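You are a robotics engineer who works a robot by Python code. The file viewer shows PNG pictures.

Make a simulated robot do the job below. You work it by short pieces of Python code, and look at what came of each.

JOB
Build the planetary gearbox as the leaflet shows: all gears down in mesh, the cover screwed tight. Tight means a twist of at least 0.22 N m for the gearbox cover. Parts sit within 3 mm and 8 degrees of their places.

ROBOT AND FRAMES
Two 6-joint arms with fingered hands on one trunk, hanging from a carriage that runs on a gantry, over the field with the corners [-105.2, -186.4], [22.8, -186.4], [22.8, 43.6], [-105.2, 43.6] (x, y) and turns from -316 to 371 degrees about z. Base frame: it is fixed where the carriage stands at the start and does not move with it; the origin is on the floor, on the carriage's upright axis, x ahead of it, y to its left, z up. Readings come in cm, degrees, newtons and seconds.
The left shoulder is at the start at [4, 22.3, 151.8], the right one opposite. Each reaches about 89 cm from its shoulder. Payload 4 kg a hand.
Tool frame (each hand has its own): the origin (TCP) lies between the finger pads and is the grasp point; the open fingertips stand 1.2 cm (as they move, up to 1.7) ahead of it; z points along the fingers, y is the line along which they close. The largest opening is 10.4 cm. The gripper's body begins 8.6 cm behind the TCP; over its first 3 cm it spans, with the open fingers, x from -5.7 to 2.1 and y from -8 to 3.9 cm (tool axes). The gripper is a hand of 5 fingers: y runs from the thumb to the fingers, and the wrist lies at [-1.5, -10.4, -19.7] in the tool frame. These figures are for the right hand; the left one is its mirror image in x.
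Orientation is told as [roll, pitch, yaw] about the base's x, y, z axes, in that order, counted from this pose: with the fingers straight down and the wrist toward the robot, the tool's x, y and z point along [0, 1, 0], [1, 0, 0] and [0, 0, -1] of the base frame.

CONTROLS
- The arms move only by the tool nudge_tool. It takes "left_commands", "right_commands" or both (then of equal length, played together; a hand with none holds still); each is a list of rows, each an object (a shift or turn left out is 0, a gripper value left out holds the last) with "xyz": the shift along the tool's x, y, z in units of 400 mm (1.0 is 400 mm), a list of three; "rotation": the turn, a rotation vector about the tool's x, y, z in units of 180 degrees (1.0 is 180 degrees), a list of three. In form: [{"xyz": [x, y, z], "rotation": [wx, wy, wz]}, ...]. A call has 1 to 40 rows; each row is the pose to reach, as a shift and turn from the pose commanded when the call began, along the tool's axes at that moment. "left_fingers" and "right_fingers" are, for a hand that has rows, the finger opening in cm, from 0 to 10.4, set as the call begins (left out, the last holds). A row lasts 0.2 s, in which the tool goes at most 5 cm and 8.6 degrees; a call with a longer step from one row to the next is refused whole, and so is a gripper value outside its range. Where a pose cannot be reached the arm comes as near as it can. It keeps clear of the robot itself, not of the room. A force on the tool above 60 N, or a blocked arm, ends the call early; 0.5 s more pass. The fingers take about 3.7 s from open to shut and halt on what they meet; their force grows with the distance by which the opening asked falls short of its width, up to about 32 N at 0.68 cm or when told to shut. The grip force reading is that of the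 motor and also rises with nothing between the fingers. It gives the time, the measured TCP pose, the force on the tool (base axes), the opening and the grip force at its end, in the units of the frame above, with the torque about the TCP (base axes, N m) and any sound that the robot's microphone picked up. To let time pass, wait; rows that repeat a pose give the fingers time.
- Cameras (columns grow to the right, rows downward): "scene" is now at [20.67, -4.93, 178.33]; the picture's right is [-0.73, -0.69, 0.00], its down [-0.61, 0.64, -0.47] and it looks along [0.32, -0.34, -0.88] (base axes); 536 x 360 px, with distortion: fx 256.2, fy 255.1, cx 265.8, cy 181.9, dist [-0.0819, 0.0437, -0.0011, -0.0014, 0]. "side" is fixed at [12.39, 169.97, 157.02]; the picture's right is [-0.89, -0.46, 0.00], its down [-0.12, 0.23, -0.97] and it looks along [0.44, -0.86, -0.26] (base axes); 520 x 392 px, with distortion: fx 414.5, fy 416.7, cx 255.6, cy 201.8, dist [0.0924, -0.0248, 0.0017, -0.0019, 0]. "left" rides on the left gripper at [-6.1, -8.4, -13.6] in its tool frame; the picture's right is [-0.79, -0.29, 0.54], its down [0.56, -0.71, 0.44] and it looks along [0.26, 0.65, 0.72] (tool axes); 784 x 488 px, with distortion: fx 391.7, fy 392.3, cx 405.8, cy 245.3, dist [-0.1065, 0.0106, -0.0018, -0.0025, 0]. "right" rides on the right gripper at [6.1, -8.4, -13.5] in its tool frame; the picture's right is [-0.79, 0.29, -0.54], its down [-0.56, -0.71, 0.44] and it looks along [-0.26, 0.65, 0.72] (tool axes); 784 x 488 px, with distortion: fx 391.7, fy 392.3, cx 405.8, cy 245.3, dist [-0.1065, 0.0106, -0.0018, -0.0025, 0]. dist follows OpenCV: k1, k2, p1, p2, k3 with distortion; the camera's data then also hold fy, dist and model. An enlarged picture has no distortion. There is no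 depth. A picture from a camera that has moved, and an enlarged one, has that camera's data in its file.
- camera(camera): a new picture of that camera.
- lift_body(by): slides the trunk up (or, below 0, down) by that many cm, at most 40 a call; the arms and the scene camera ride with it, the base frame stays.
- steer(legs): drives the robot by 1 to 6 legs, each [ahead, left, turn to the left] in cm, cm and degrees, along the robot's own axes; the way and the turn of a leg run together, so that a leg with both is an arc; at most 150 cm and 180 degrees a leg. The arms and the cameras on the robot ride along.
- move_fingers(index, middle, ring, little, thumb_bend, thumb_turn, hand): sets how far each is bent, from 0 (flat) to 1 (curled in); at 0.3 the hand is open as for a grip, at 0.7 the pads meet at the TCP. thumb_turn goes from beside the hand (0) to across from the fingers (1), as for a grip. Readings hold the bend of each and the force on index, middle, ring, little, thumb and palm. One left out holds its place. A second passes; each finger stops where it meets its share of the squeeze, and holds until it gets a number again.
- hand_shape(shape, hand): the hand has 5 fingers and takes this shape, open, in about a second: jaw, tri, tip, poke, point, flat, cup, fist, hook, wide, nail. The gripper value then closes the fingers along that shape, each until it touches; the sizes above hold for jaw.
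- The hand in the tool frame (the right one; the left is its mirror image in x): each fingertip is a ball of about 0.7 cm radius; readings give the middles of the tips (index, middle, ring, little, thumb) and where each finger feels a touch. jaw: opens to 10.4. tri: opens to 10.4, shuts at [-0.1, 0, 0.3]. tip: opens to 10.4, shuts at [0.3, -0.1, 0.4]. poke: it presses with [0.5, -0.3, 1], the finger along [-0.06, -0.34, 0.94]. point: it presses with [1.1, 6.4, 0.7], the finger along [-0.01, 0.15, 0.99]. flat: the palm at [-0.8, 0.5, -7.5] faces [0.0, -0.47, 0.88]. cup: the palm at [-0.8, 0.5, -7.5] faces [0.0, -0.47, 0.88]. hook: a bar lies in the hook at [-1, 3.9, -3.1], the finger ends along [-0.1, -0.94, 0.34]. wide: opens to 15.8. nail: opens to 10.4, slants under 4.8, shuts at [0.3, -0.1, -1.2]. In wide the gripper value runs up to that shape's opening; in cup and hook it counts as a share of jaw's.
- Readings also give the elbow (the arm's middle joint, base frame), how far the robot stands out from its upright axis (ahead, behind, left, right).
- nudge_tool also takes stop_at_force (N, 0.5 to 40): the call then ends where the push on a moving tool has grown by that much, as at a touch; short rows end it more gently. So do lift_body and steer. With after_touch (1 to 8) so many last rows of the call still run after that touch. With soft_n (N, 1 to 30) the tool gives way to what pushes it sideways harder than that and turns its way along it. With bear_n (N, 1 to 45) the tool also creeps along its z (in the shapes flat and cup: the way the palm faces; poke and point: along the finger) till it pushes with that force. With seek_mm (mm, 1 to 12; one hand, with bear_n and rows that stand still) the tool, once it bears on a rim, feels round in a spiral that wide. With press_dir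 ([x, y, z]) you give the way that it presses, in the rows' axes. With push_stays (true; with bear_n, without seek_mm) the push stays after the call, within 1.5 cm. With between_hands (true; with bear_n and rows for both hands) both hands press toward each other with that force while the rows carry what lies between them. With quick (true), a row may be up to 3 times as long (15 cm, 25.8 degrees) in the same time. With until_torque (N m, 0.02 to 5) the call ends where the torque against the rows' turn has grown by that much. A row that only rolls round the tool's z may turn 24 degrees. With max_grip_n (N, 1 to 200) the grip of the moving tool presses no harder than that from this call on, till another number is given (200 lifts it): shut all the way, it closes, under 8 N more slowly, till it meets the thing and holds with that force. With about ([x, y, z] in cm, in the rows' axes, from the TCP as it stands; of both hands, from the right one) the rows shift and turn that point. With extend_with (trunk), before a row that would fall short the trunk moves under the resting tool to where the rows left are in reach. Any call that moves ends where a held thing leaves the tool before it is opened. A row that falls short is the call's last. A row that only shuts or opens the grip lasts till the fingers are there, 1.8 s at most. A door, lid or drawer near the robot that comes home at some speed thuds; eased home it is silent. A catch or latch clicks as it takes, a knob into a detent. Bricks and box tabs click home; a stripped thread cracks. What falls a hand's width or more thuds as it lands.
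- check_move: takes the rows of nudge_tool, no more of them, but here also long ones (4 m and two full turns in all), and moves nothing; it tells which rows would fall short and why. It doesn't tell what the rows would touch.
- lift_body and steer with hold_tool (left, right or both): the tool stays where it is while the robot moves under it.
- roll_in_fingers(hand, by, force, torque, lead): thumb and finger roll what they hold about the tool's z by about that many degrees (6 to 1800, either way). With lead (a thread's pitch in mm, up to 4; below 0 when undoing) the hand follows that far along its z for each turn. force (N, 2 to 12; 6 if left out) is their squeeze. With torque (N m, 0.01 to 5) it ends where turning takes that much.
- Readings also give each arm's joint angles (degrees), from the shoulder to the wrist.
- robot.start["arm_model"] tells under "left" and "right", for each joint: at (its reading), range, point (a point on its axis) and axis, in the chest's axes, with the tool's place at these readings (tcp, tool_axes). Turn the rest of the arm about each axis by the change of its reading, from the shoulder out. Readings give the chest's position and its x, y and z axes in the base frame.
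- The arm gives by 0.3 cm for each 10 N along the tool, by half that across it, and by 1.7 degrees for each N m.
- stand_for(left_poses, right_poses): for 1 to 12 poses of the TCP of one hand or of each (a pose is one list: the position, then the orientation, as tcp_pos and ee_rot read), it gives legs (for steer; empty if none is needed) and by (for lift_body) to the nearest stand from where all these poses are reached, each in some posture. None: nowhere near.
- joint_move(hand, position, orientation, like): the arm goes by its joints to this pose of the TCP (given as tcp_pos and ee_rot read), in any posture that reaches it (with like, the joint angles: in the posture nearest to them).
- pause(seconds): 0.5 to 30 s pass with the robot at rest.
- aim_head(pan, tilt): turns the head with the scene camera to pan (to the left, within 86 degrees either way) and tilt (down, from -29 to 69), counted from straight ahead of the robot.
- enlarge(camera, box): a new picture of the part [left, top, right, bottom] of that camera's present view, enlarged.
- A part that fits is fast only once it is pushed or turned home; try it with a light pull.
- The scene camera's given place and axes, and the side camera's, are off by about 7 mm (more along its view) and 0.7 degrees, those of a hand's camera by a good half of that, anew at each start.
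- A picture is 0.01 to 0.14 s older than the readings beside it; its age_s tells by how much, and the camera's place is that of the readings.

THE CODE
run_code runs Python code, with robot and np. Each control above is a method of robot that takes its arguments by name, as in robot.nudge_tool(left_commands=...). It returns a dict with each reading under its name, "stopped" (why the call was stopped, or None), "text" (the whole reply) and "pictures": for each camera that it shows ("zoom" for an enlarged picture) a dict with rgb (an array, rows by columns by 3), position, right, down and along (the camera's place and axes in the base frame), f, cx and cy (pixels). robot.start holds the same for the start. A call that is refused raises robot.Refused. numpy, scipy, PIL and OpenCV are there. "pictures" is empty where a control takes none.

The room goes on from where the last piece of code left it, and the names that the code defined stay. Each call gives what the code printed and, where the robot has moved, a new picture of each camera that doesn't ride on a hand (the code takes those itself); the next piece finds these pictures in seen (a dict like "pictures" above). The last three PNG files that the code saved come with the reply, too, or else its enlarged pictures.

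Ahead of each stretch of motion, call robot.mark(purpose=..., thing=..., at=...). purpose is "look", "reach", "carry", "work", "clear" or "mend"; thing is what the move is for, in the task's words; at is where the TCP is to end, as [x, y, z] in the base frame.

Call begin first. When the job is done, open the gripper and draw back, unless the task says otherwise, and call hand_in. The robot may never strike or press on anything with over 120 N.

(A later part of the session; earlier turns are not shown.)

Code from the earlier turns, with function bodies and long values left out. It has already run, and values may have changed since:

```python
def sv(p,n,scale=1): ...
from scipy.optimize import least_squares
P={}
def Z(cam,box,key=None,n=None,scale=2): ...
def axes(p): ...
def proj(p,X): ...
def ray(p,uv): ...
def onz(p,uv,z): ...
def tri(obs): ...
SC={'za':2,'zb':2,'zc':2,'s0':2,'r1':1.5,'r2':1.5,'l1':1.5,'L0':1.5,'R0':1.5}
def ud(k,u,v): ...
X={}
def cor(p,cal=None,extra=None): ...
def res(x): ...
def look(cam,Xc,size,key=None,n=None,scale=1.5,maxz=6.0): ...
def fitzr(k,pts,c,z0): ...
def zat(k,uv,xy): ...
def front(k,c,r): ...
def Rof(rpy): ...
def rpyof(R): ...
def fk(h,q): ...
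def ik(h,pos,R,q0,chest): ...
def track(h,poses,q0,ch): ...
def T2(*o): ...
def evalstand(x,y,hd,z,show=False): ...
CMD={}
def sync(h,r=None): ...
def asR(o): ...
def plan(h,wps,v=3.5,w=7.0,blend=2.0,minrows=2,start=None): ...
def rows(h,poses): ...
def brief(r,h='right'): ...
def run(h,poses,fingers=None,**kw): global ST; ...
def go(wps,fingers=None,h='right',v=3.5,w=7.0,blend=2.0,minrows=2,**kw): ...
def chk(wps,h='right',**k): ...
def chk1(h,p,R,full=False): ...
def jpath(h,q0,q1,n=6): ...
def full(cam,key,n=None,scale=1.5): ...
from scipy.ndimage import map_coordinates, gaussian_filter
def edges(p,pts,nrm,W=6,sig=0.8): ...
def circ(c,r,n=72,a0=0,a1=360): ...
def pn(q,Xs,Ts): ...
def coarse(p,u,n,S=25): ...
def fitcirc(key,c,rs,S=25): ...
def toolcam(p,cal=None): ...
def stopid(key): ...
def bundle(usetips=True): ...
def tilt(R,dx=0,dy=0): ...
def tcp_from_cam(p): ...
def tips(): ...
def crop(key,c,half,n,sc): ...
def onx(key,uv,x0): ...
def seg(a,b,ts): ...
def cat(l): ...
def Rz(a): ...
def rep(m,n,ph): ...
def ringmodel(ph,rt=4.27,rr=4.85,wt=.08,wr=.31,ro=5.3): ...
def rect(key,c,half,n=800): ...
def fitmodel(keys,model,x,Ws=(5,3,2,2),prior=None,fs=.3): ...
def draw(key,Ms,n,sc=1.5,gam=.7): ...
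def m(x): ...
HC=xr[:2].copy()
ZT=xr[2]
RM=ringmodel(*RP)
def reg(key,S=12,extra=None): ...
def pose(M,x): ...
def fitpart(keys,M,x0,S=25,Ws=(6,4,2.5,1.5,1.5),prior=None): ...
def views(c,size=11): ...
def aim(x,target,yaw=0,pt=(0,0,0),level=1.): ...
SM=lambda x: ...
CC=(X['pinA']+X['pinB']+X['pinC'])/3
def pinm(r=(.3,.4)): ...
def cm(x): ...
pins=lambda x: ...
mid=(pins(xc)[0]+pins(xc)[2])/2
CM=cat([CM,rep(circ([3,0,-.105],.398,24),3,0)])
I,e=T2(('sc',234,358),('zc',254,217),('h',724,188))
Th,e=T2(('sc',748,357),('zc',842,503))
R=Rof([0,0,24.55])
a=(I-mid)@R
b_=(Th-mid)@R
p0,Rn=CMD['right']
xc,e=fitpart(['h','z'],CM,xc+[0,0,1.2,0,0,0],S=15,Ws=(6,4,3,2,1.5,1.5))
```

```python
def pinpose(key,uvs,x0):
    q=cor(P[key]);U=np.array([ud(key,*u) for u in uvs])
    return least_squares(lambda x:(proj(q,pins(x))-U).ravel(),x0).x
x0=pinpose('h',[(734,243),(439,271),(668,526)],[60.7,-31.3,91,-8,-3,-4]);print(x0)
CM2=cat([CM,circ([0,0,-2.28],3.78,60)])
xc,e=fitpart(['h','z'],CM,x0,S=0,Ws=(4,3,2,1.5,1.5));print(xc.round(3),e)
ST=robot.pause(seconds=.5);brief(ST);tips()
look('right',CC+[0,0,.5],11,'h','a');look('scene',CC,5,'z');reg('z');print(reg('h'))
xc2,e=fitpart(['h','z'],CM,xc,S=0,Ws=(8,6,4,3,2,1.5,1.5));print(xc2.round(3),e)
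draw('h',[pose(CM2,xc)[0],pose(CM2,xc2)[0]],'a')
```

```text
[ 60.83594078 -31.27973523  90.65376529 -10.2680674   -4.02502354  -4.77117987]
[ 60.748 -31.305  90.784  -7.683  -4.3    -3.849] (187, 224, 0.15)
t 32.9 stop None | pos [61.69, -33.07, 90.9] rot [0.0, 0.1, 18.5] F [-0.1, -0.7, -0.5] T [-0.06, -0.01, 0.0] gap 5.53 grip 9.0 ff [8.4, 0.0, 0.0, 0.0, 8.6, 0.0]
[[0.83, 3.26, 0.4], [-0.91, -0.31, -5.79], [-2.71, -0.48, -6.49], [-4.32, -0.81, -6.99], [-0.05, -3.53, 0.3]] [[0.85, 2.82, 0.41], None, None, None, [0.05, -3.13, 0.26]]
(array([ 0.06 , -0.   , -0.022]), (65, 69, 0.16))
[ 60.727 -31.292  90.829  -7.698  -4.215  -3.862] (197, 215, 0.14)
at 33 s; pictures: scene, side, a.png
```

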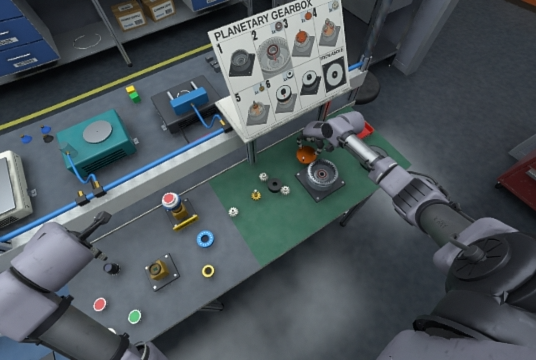

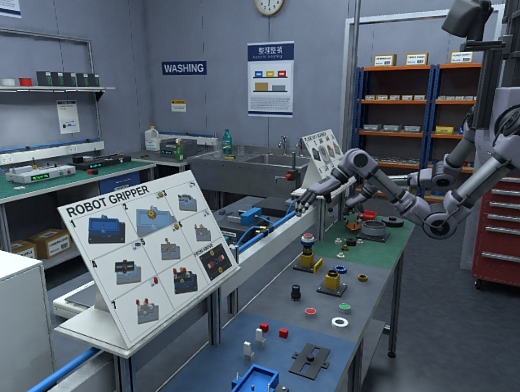

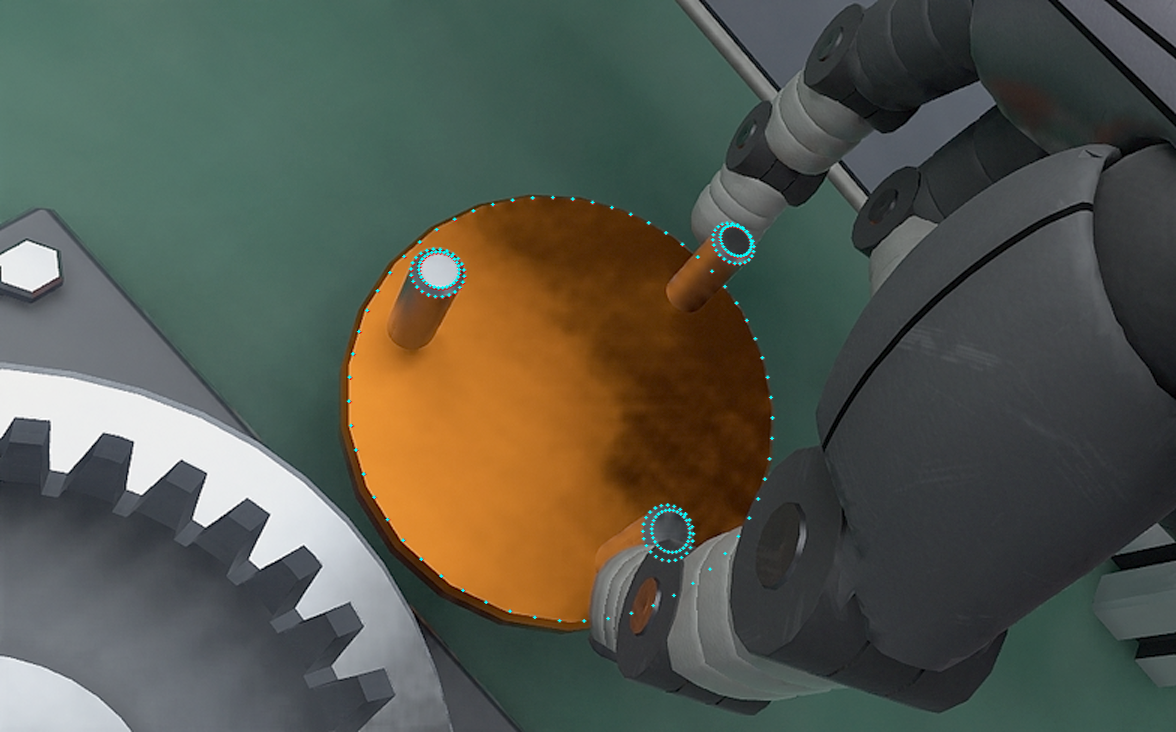

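```python
xc=xc2
Z('scene',[262,8,346,64],'lf1','a',2);SC['lf1']=2
Z('scene',[240,66,324,122],'lf2','b',2);SC['lf2']=2
Z('scene',[280,50,364,106],'lf3','c',2)
```

```text
at 33 s; pictures: a.png, b.png, c.png
```

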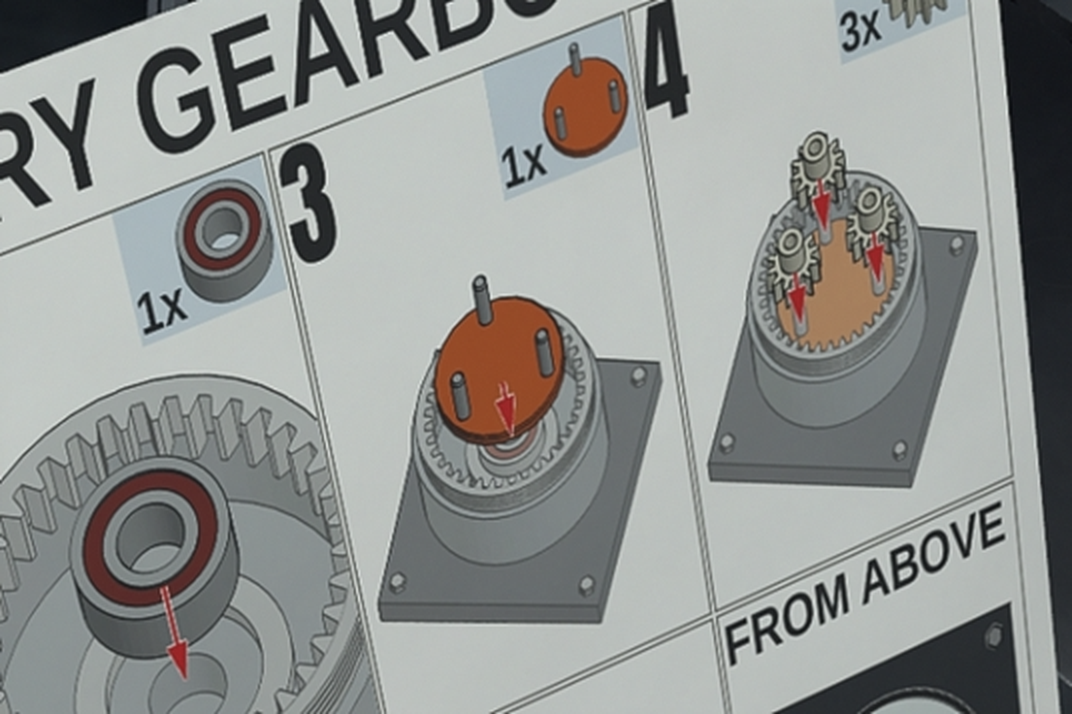

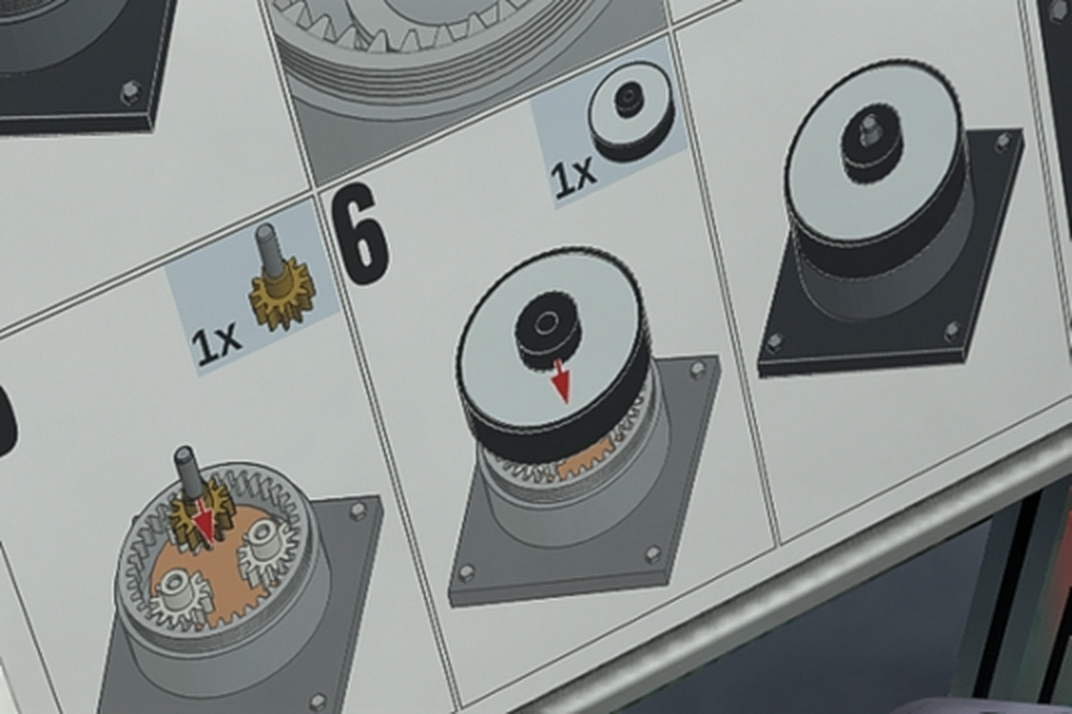

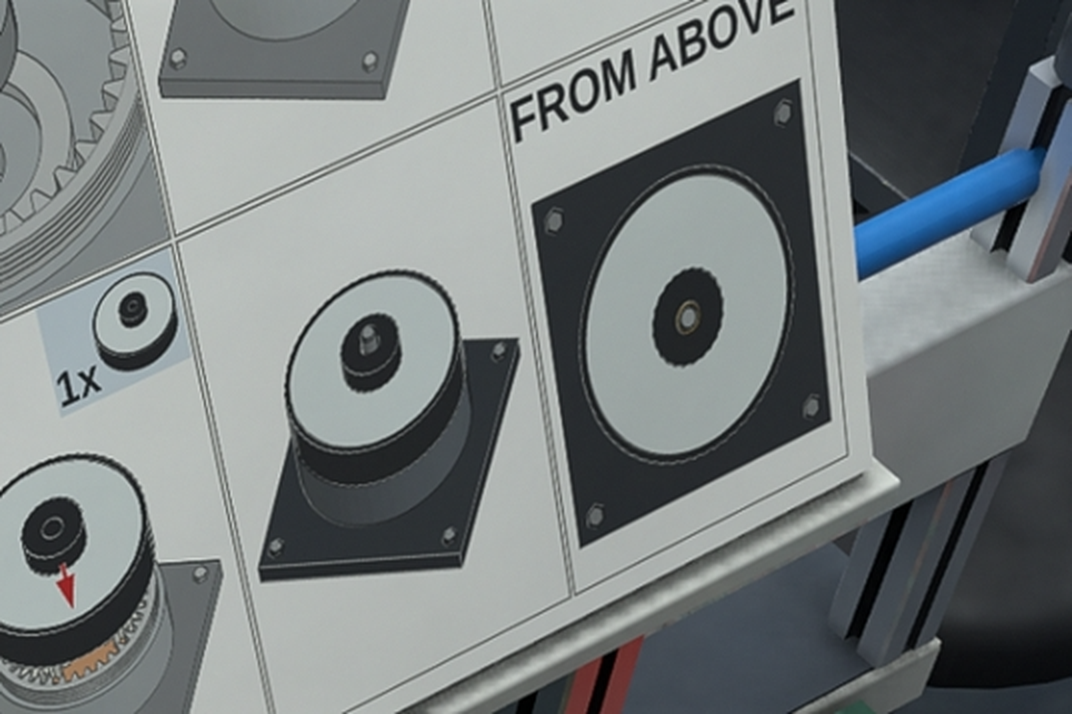

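```python
p0,Rn=CMD['right']
pa,Ra=aim(xc,np.r_[HC,95.5],yaw=30-xc[5])
w=[(p0+[0,0,7.6],Rn),(pa+[0,0,2.9],Ra),(pa,Ra)]
t=robot.check_move(right_commands=rows('right',plan('right',w,v=1.8,w=6,blend=1.8)))['text'];print(t)
if 'short' not in t:
    go(w,v=1.8,w=6,blend=1.8,max_grip_n=16);tips()
    views(np.r_[HC,93],13)
    xc,e=fitpart(['h','z'],CM2,[*HC,95.5,0,0,30],S=20,Ws=(8,6,4,3,2,1.5,1.5));print(xc.round(3),e)
    draw('h',[RM[0]+np.r_[HC,ZT],pose(CM2,xc)[0]],'a');crop('s',np.r_[HC,93],(130,90),'b',4);crop('z',np.r_[HC,92],(130,110),'c',4)
```

```text
every row is in reach
right fingertips at the last pose, as now bent (base frame): [[53.2, -28.2, 94.9], [53.2, -32.6, 100.8], [54.5, -33.9, 101.3], [55.7, -35.1, 101.5], [49.7, -34.3, 95.0]]
t 36.0 stop None | pos [51.88, -31.28, 95.19] rot [8.8, 1.4, 52.2] F [-1.0, 0.1, -1.3] T [0.02, -0.03, 0.02] gap 5.35 grip 16.2 ff [15.2, 0.0, 0.1, 0.0, 15.1, 0.0]
  > right joints allow a turn about the tool's z of: [170.0, -50.0]
   cmd [ 51.99 -31.37  95.2 ] [ 8.6  1.6 52.2]
[[0.83, 3.26, 0.4], [-0.91, -0.31, -5.79], [-2.76, -0.36, -6.48], [-4.34, -0.73, -7.13], [0.03, -3.52, 0.31]] [[0.81, 2.89, 0.4], None, None, None, [-0.04, -3.04, 0.33]]
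h (array([0.193, 0.073, 0.045]), (212, 227, 0.12))
s (array([-0.043, -0.008, -0.001]), (247, 269, 0.14))
z (array([-0.049, -0.011, -0.011]), (318, 337, 0.14))
[ 50.183 -30.403  95.464  -0.443  -1.27   29.527] (230, 272, 0.17)
at 36 s; pictures: scene, side, a.png, b.png, c.png
```

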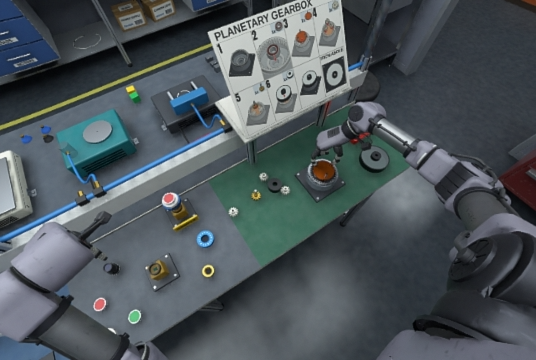

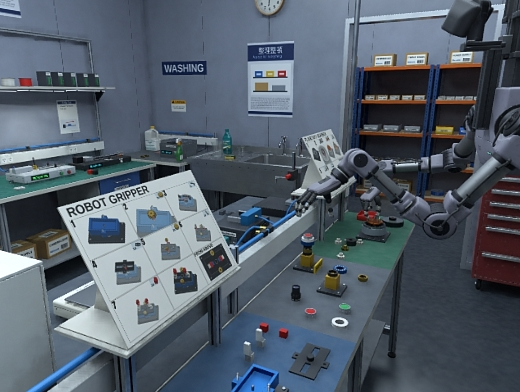

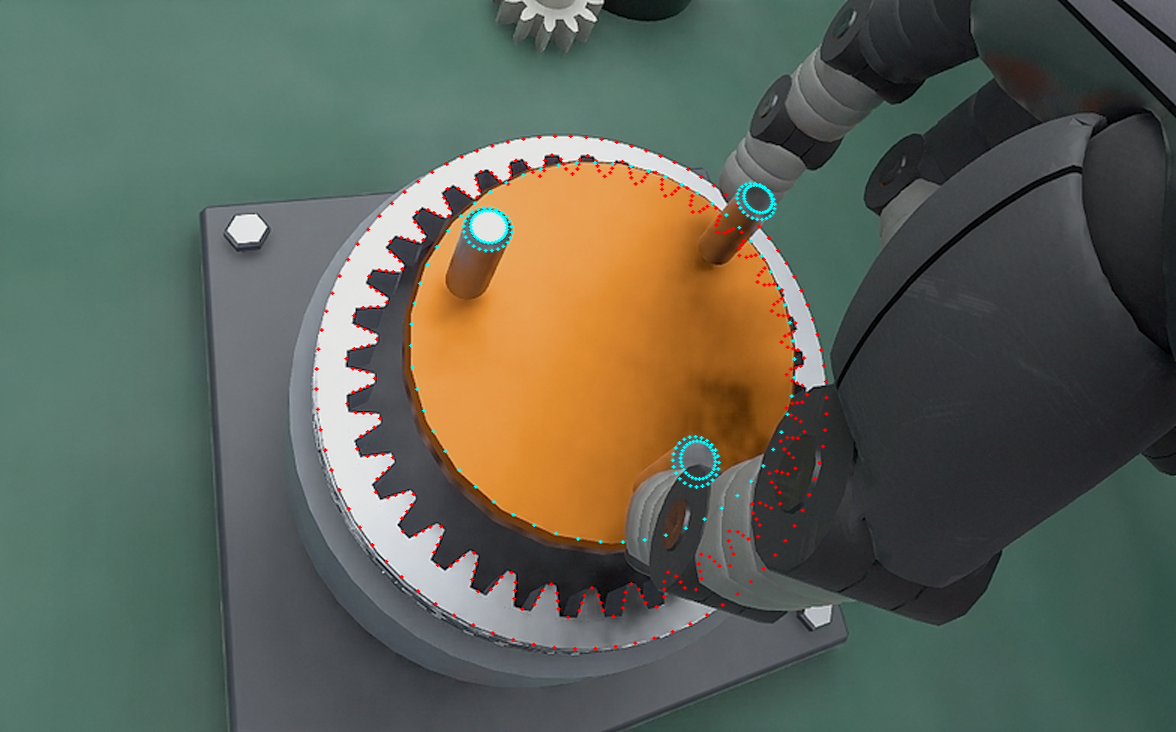

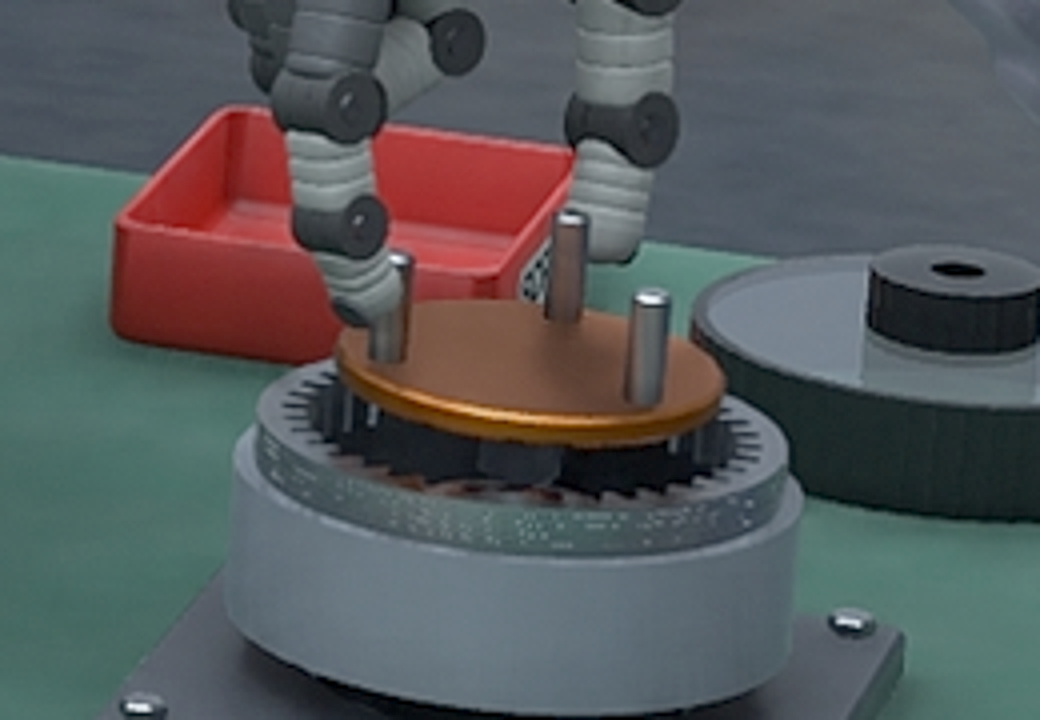

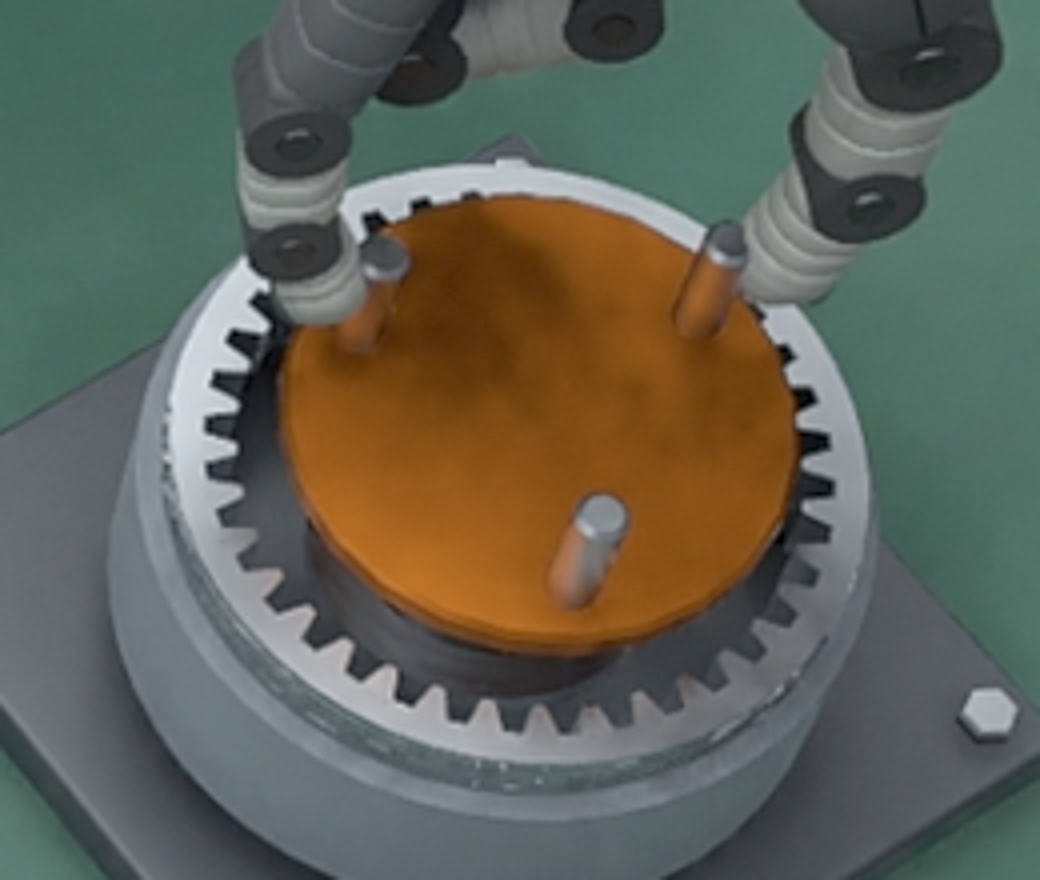

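```python
pa,Ra=aim(xc,np.r_[HC,94.9])
go([(pa,Ra),(pa-[0,0,1.7],Ra)],v=.35,blend=.3,stop_at_force=3);tips()
views(np.r_[HC,92],13)
zc_=xc[2]+(ST['right_tcp_pos'][2]-95.19)
xc,e=fitpart(['h','z'],CM2,[*HC,zc_,0,0,xc[5]],S=20,Ws=(8,6,4,3,2,1.5,1.5));print(xc.round(3),e)
draw('h',[RM[0]+np.r_[HC,ZT],pose(CM2,xc)[0]],'a');crop('s',np.r_[HC,93],(130,90),'b',4)
```

```text
t 38.3 stop None | pos [51.98, -31.26, 92.97] rot [9.9, 1.9, 52.3] F [-0.3, -0.1, -1.3] T [-0.04, -0.02, 0.04] gap 5.35 grip 15.8 ff [14.9, 0.0, 0.0, 0.0, 15.5, 0.0]
  > right joints allow a turn about the tool's z of: [200.0, -40.0]
   cmd [ 52.12 -31.39  92.88] [ 9.9  2.  52.2]
[[0.83, 3.26, 0.4], [-0.91, -0.31, -5.79], [-2.76, -0.36, -6.48], [-4.34, -0.73, -7.13], [-0.04, -3.64, 0.33]] [[0.86, 2.88, 0.43], None, None, None, [0.05, -3.07, 0.33]]
h (array([ 0.152,  0.029, -0.047]), (253, 267, 0.13))
s (array([-0.019,  0.006, -0.028]), (329, 355, 0.13))
z (array([-0.048, -0.006, -0.013]), (347, 379, 0.21))
[ 50.327 -30.367  93.207  -0.365  -0.253  29.771] (270, 311, 0.2)
at 38 s; pictures: scene, side, a.png, b.png
```

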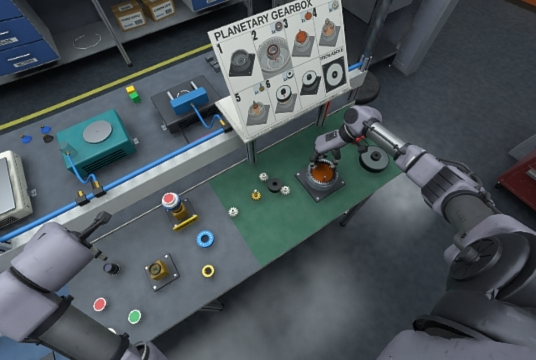

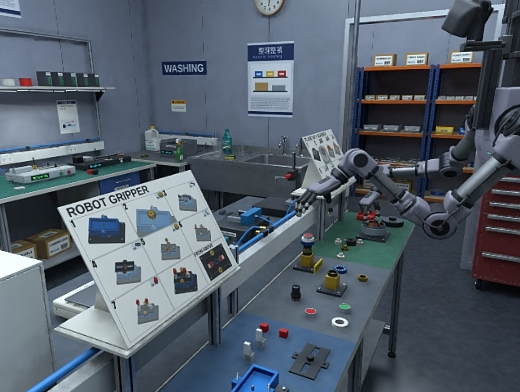

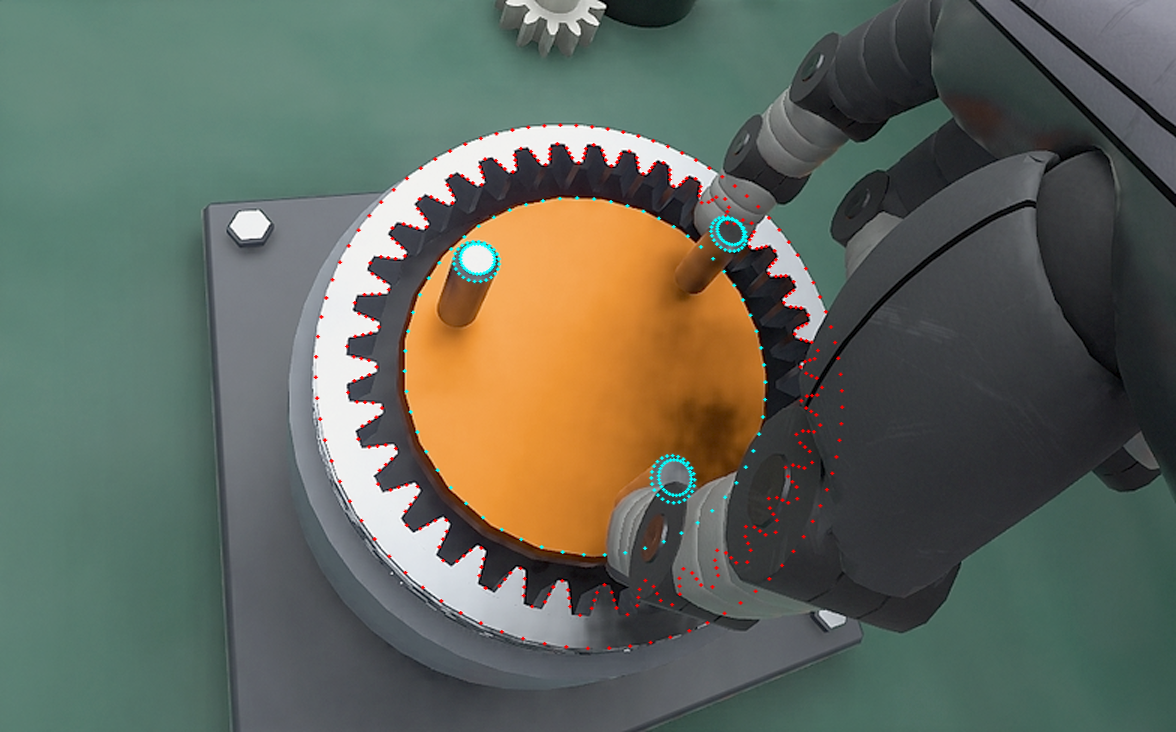

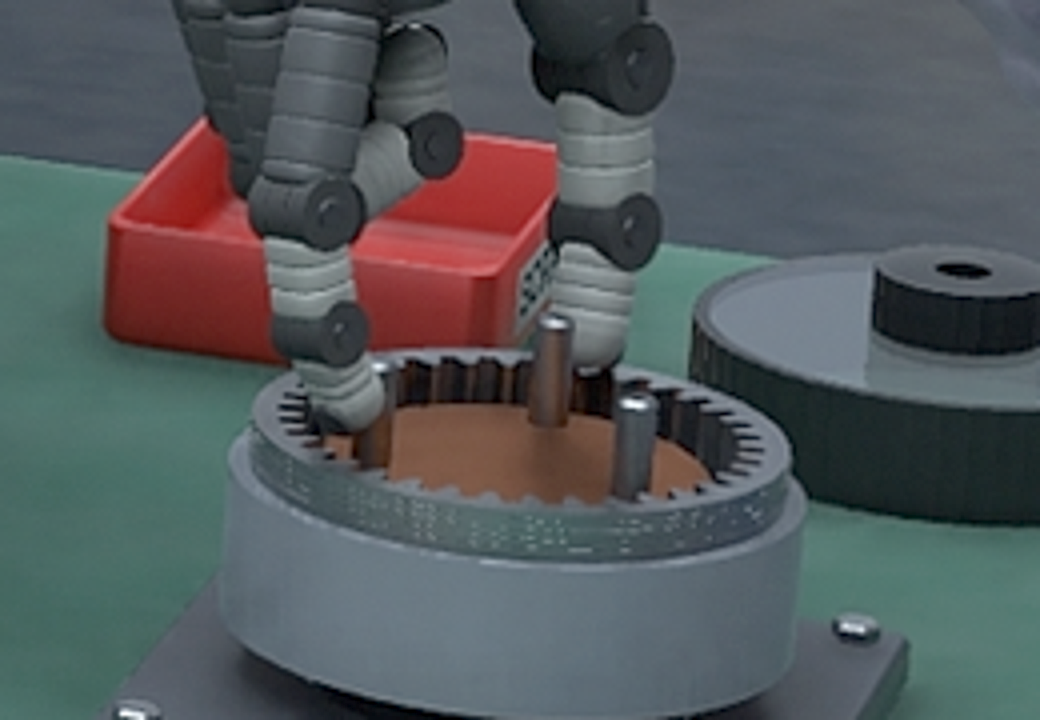

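```python
robot.mark(purpose='clear',thing='planet carrier',at=[52.1,-31.4,96.5])
run('right',[CMD['right']]*2,fingers=6.7);tips()
views(np.r_[HC,92],13)
for z0 in(92.65,93.2):
    x,e=fitpart(['h','z'],CM2,[*HC,z0,0,0,xc[5]],S=20,Ws=(8,6,4,3,2,1.5,1.5));print(x.round(3),e)
draw('h',[RM[0]+np.r_[HC,ZT],pose(CM2,x)[0]],'a');crop('s',np.r_[HC,93],(130,90),'b',4)
```

```text
t 39.9 stop None | pos [51.87, -31.33, 93.06] rot [9.9, 1.9, 52.3] F [-0.5, -0.2, -0.4] T [-0.02, -0.03, 0.02] gap 6.95 grip 0.1 ff [0.0, 0.0, 0.0, 0.1, 0.1, 0.1]
  > right joints allow a turn about the tool's z of: [200.0, -40.0]
   cmd [ 52.12 -31.39  92.88] [ 9.9  2.  52.2]
[[0.9, 4.09, 0.39], [-1.04, -0.4, -4.82], [-2.65, -0.72, -5.6], [-4.21, -1.0, -6.17], [0.02, -4.18, 0.34]] None
h (array([ 0.137,  0.021, -0.051]), (259, 272, 0.13))
s (array([-0.016,  0.006, -0.029]), (333, 355, 0.11))
z (array([-0.058, -0.021, -0.01 ]), (348, 366, 0.17))
[ 50.322 -30.395  92.689   0.104   0.091  31.608] (301, 333, 0.21)
[ 50.322 -30.395  92.689   0.104   0.091  31.608] (301, 333, 0.21)
at 40 s; pictures: scene, side, a.png, b.png
```

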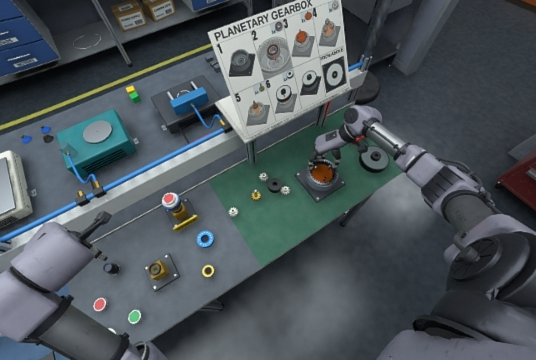

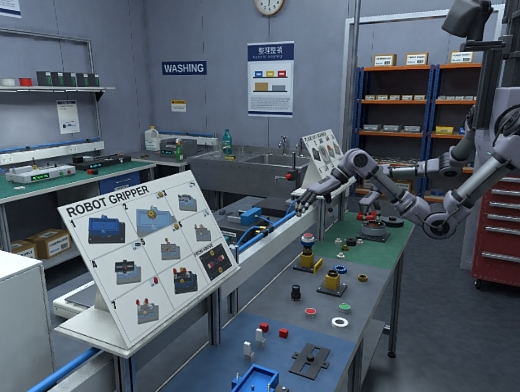

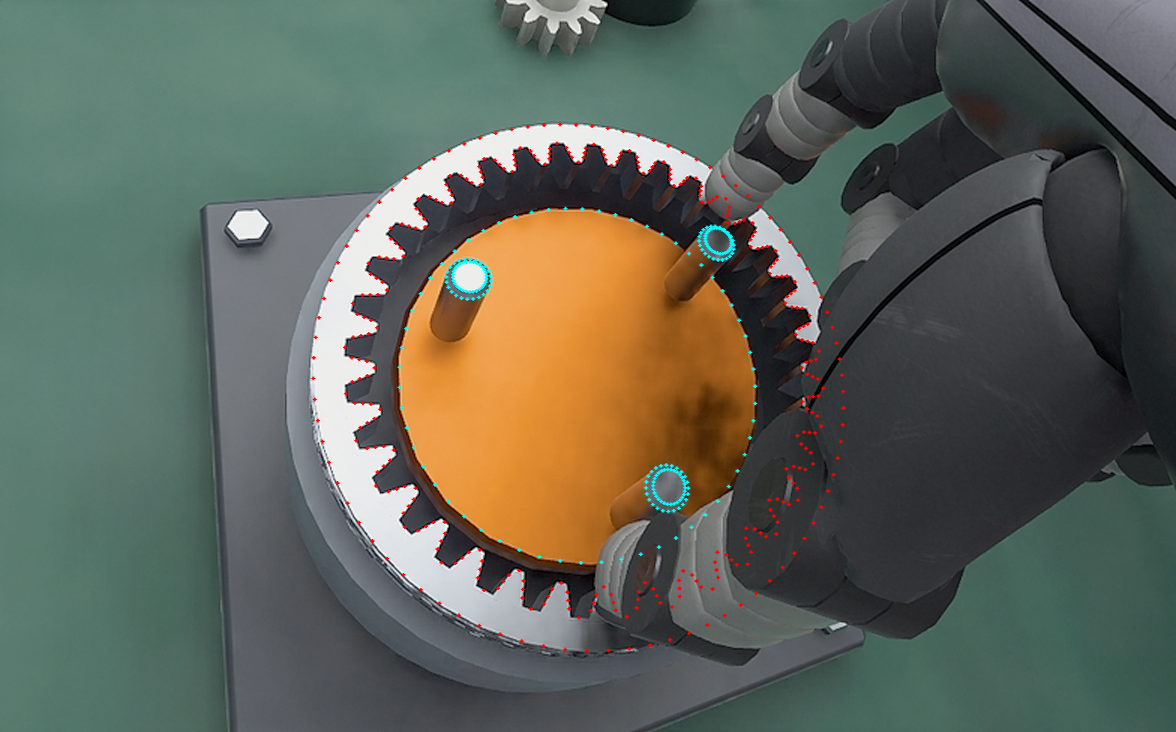

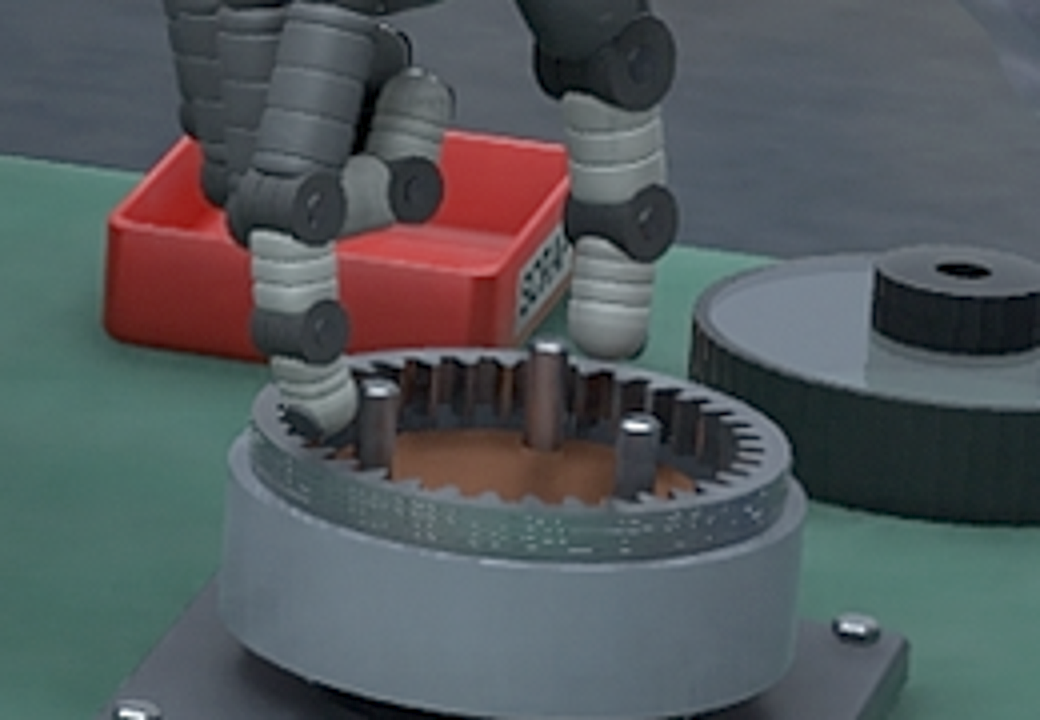

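```python
xc=x.copy()
def gearmodel(r0=1.17,w0=.15,r1=1.43,w1=.18,r2=1.72,w2=.06):
    l=[]
    for s in(1,-1): l+=[seg([r0,s*w0,0],[r1,s*w1,0],[.3,.7]),seg([r1,s*w1,0],[r2,s*w2,0],[.3,.7])]
    l.append(seg([r2,-w2,0],[r2,w2,0],[.5]))
    return cat([rep(cat(l),12,0),rep(seg([r0,-.1,0],[r0,.1,0],[.5]),12,15)])
def phase(key,c,r=1.42):
    t=np.radians(np.arange(0,360,1.));u=proj(cor(P[key]),np.c_[c[0]+r*np.cos(t),c[1]+r*np.sin(t),c[2]+0*t])
    v=map_coordinates(P[key]['rgb'].mean(2),[u[:,1],u[:,0]],order=1);return np.degrees(np.angle(((v-v.mean())*np.exp(12j*t)).mean()))/12
c=X['p1Top'];ph=phase('l3',c-[0,0,1.2]);print(ph)
def m(x):
    g=gearmodel(*x[5:]);return pose(cat([(g[0]+[0,0,x[4]],g[1]),circ([0,0,0],.415,48),circ([0,0,0],.8,60)]),[x[0],x[1],x[2],0,0,x[3]])
x,e=fitmodel(['l3'],m,[*c,ph,-1.2,1.17,.15,1.43,.18,1.72,.06],Ws=(8,5,3,2,2));print(x.round(3),e);draw('l3',[m(x)[0]],'a')
GP=x[5:].copy();g=gearmodel(*GP)
PM=cat([(g[0]+[0,0,x[4]],g[1]),circ([0,0,0],.415,36),circ([0,0,0],.8,48)])
c=X['sunTop'];ph=phase('l2',c-[0,0,4]);print(ph)
def m(x): return pose(cat([(g[0]+[0,0,x[4]],g[1]),circ([0,0,0],.4,36),circ([0,0,-.1],.5,36),circ([0,0,x[5]],x[6],36)]),[x[0],x[1],x[2],0,0,x[3]])
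x,e=fitmodel(['l2','zb'],m,[*c,ph,-4,-2.8,.65],Ws=(8,5,3,2,2));print(x.round(3),e);draw('l2',[m(x)[0]],'b')
SUNM=cat([(g[0]+[0,0,x[4]],g[1]),circ([0,0,0],.4,36),circ([0,0,-.1],.5,36),circ([0,0,x[5]],x[6],36)])
look('scene',[55,-12,87],25,'zg2');print(reg('zg2'))
G={}
for k in('p1Top','p2Top','p3Top','sunTop'):
    c=X[k];M=SUNM if k=='sunTop' else PM;ph=phase('zg2',[c[0],c[1],86.2])
    x,e=fitmodel(['zg2'],lambda x:pose(M,[x[0],x[1],c[2],0,0,x[2]]),[c[0],c[1],ph],Ws=(2,1.5,1.5));G[k]=x;print(k,c.round(2),x.round(2),e)
```

```text
-9.679953732350883
[ 62.775 -13.036  87.485  -9.744  -1.201   1.176   0.177   1.44    0.187   1.721   0.065] (210, 221, 0.16)
-4.399932804162099
[57.697 -6.344 90.292 -4.439 -3.955 -2.758  0.65 ] (283, 348, 0.19)
(array([-0.071, -0.022, -0.014]), (214, 220, 0.13))
p1Top [ 62.8  -13.06  87.39] [ 62.84 -13.08  -9.77] (181, 185, 0.18)
p2Top [ 53.64 -16.62  87.39] [ 53.66 -16.63  14.56] (184, 190, 0.19)
p3Top [56.75  3.8  87.42] [56.78  3.76 -3.53] (193, 197, 0.21)
sunTop [57.72 -6.36 90.22] [57.72 -6.37 -4.31] (162, 175, 0.17)
at 40 s; pictures: a.png, b.png
```

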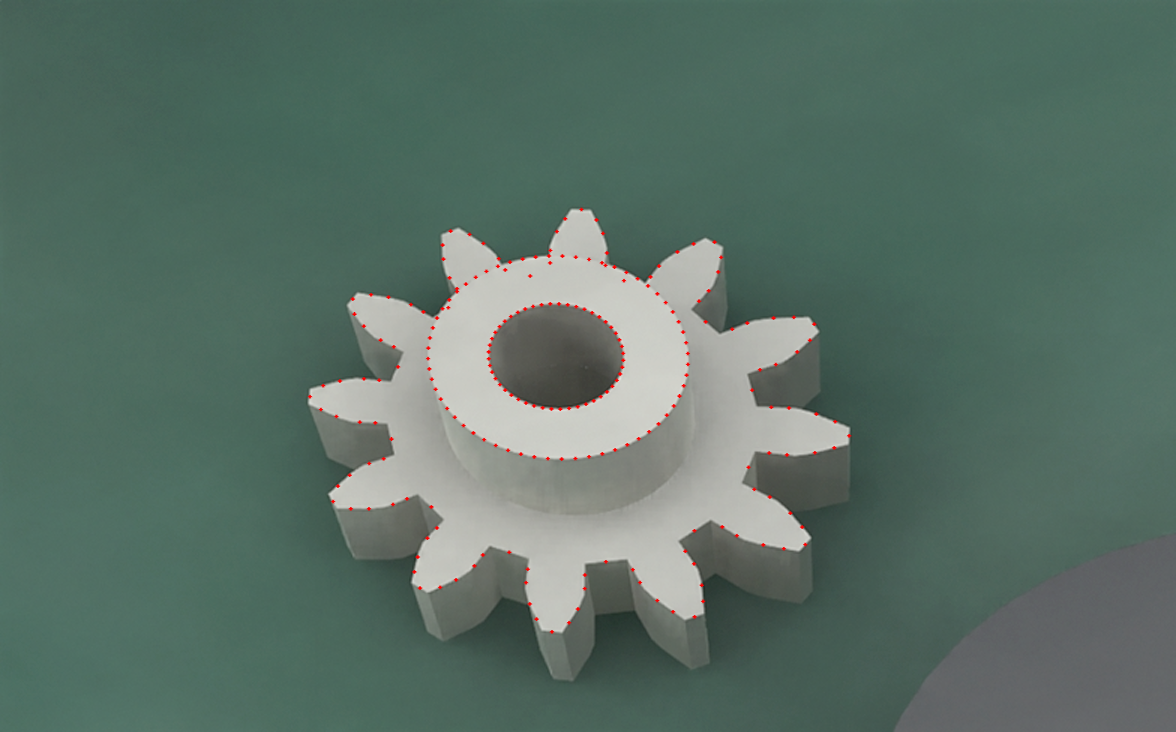

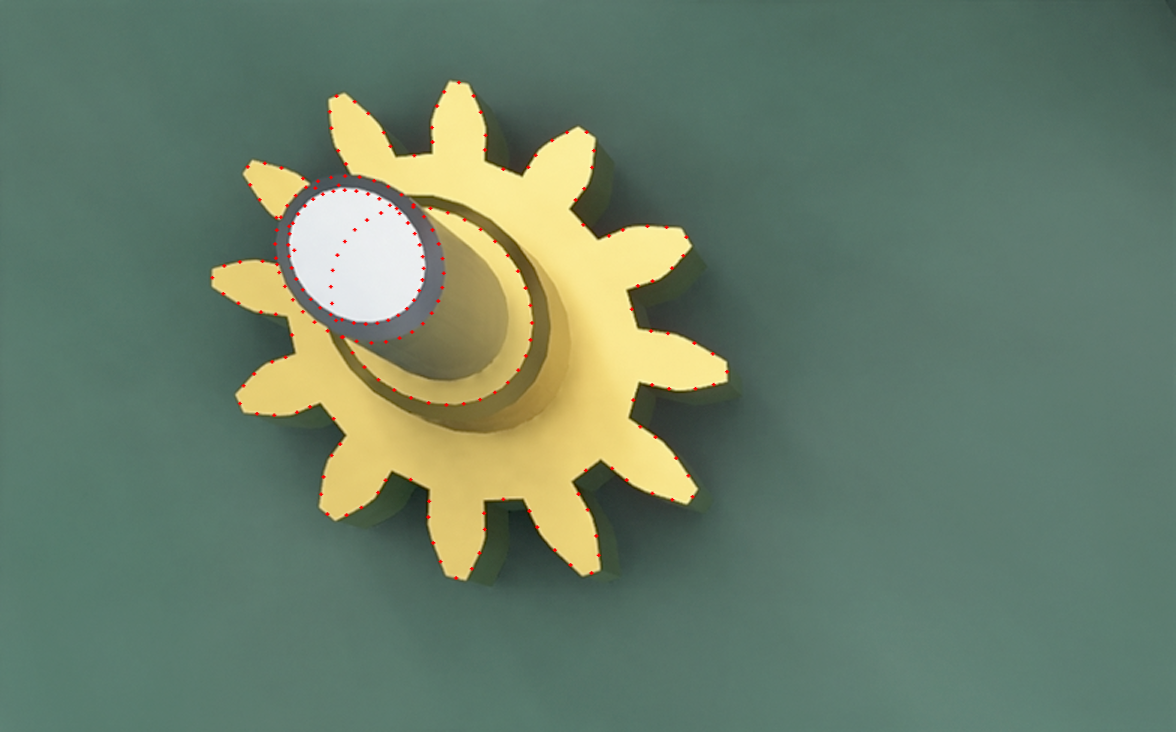

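```python
GC=np.array([.36,-.05,0])   # pinch centre in the tool frame at about 1.6 cm
def over(c,yaw,z): R=Rof([0,0,yaw]);return np.r_[c[0],c[1],z]-R@GC,R
def safe(w,**k):
    t=robot.check_move(right_commands=rows('right',plan('right',w,**k)))['text'].split('\n')[0]
    if 'short' in t: raise Exception(t)
p0,Rn=CMD['right'];c=X['p2Top']
w=[(p0+[0,0,3],Rn),over(c,84,95.5),over(c,84,89.4)]
safe(w,v=3.2,blend=2.5)
robot.mark(purpose='reach',thing='planet gear',at=over(c,84,87.45)[0].round(1).tolist())
go(w,fingers=2.8,v=3.2,blend=2.5,max_grip_n=8);tips();print(ST['right_joint angles'])
def gview(k,M,z=None,S=25):
    c=X[k].copy();look('right',c-[0,0,.6],7,'h');look('side',c,5,'s');look('scene',c,5,'z')
    x,e=fitpart(['h'],M,[G[k][0],G[k][1],z or c[2],0,0,G[k][2]],S=S);print('hand cam',x.round(2),e)
    t,R=tcp_from_cam(P['h']);print('in tool',((x[:3]-t)@R).round(2),'cam tcp',t.round(2))
    x2,e=fitmodel(['z'],lambda x:pose(M,[x[0],x[1],z or c[2],0,0,x[2]]),G[k],Ws=(3,2,1.5,1.5));print('scene',x2.round(2),e)
    draw('h',[pose(M,x)[0]],'a');crop('s',c+[0,0,1],(100,70),'b',5);crop('z',c,(100,80),'c',5);return x,(x[:3]-t)@R
xg,it=gview('p2Top',PM)
```

```text
t 42.3 stop None | pos [54.03, -16.6, 89.58] rot [-0.1, 0.2, 84.1] F [0.0, -0.3, -0.5] T [0.02, 0.01, -0.01] gap 2.91 grip 0.1 ff [0.1, 0.0, 0.0, 0.1, 0.1, 0.0]
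  > right joints allow a turn about the tool's z of: [250.0, -90.0]
   cmd [ 54.   -16.61  89.4 ] [ 0.  0. 84.]
[[0.67, 1.98, 0.36], [-0.99, -0.4, -4.65], [-2.62, -0.7, -5.56], [-4.21, -1.0, -6.17], [-0.05, -2.17, 0.29]] None
[12.6, 28.8, 0.0, 74.7, 64.4, -82.1, -81.0]
hand cam [ 53.66 -16.46  87.39  -0.03   0.12  14.72] (167, 169, 0.08)
in tool [ 0.33 -0.15  1.99] cam tcp [ 53.99 -16.34  89.39]
scene [ 53.58 -16.66  14.47] (176, 184, 0.15)
at 42 s; pictures: scene, side, a.png, b.png, c.png
```

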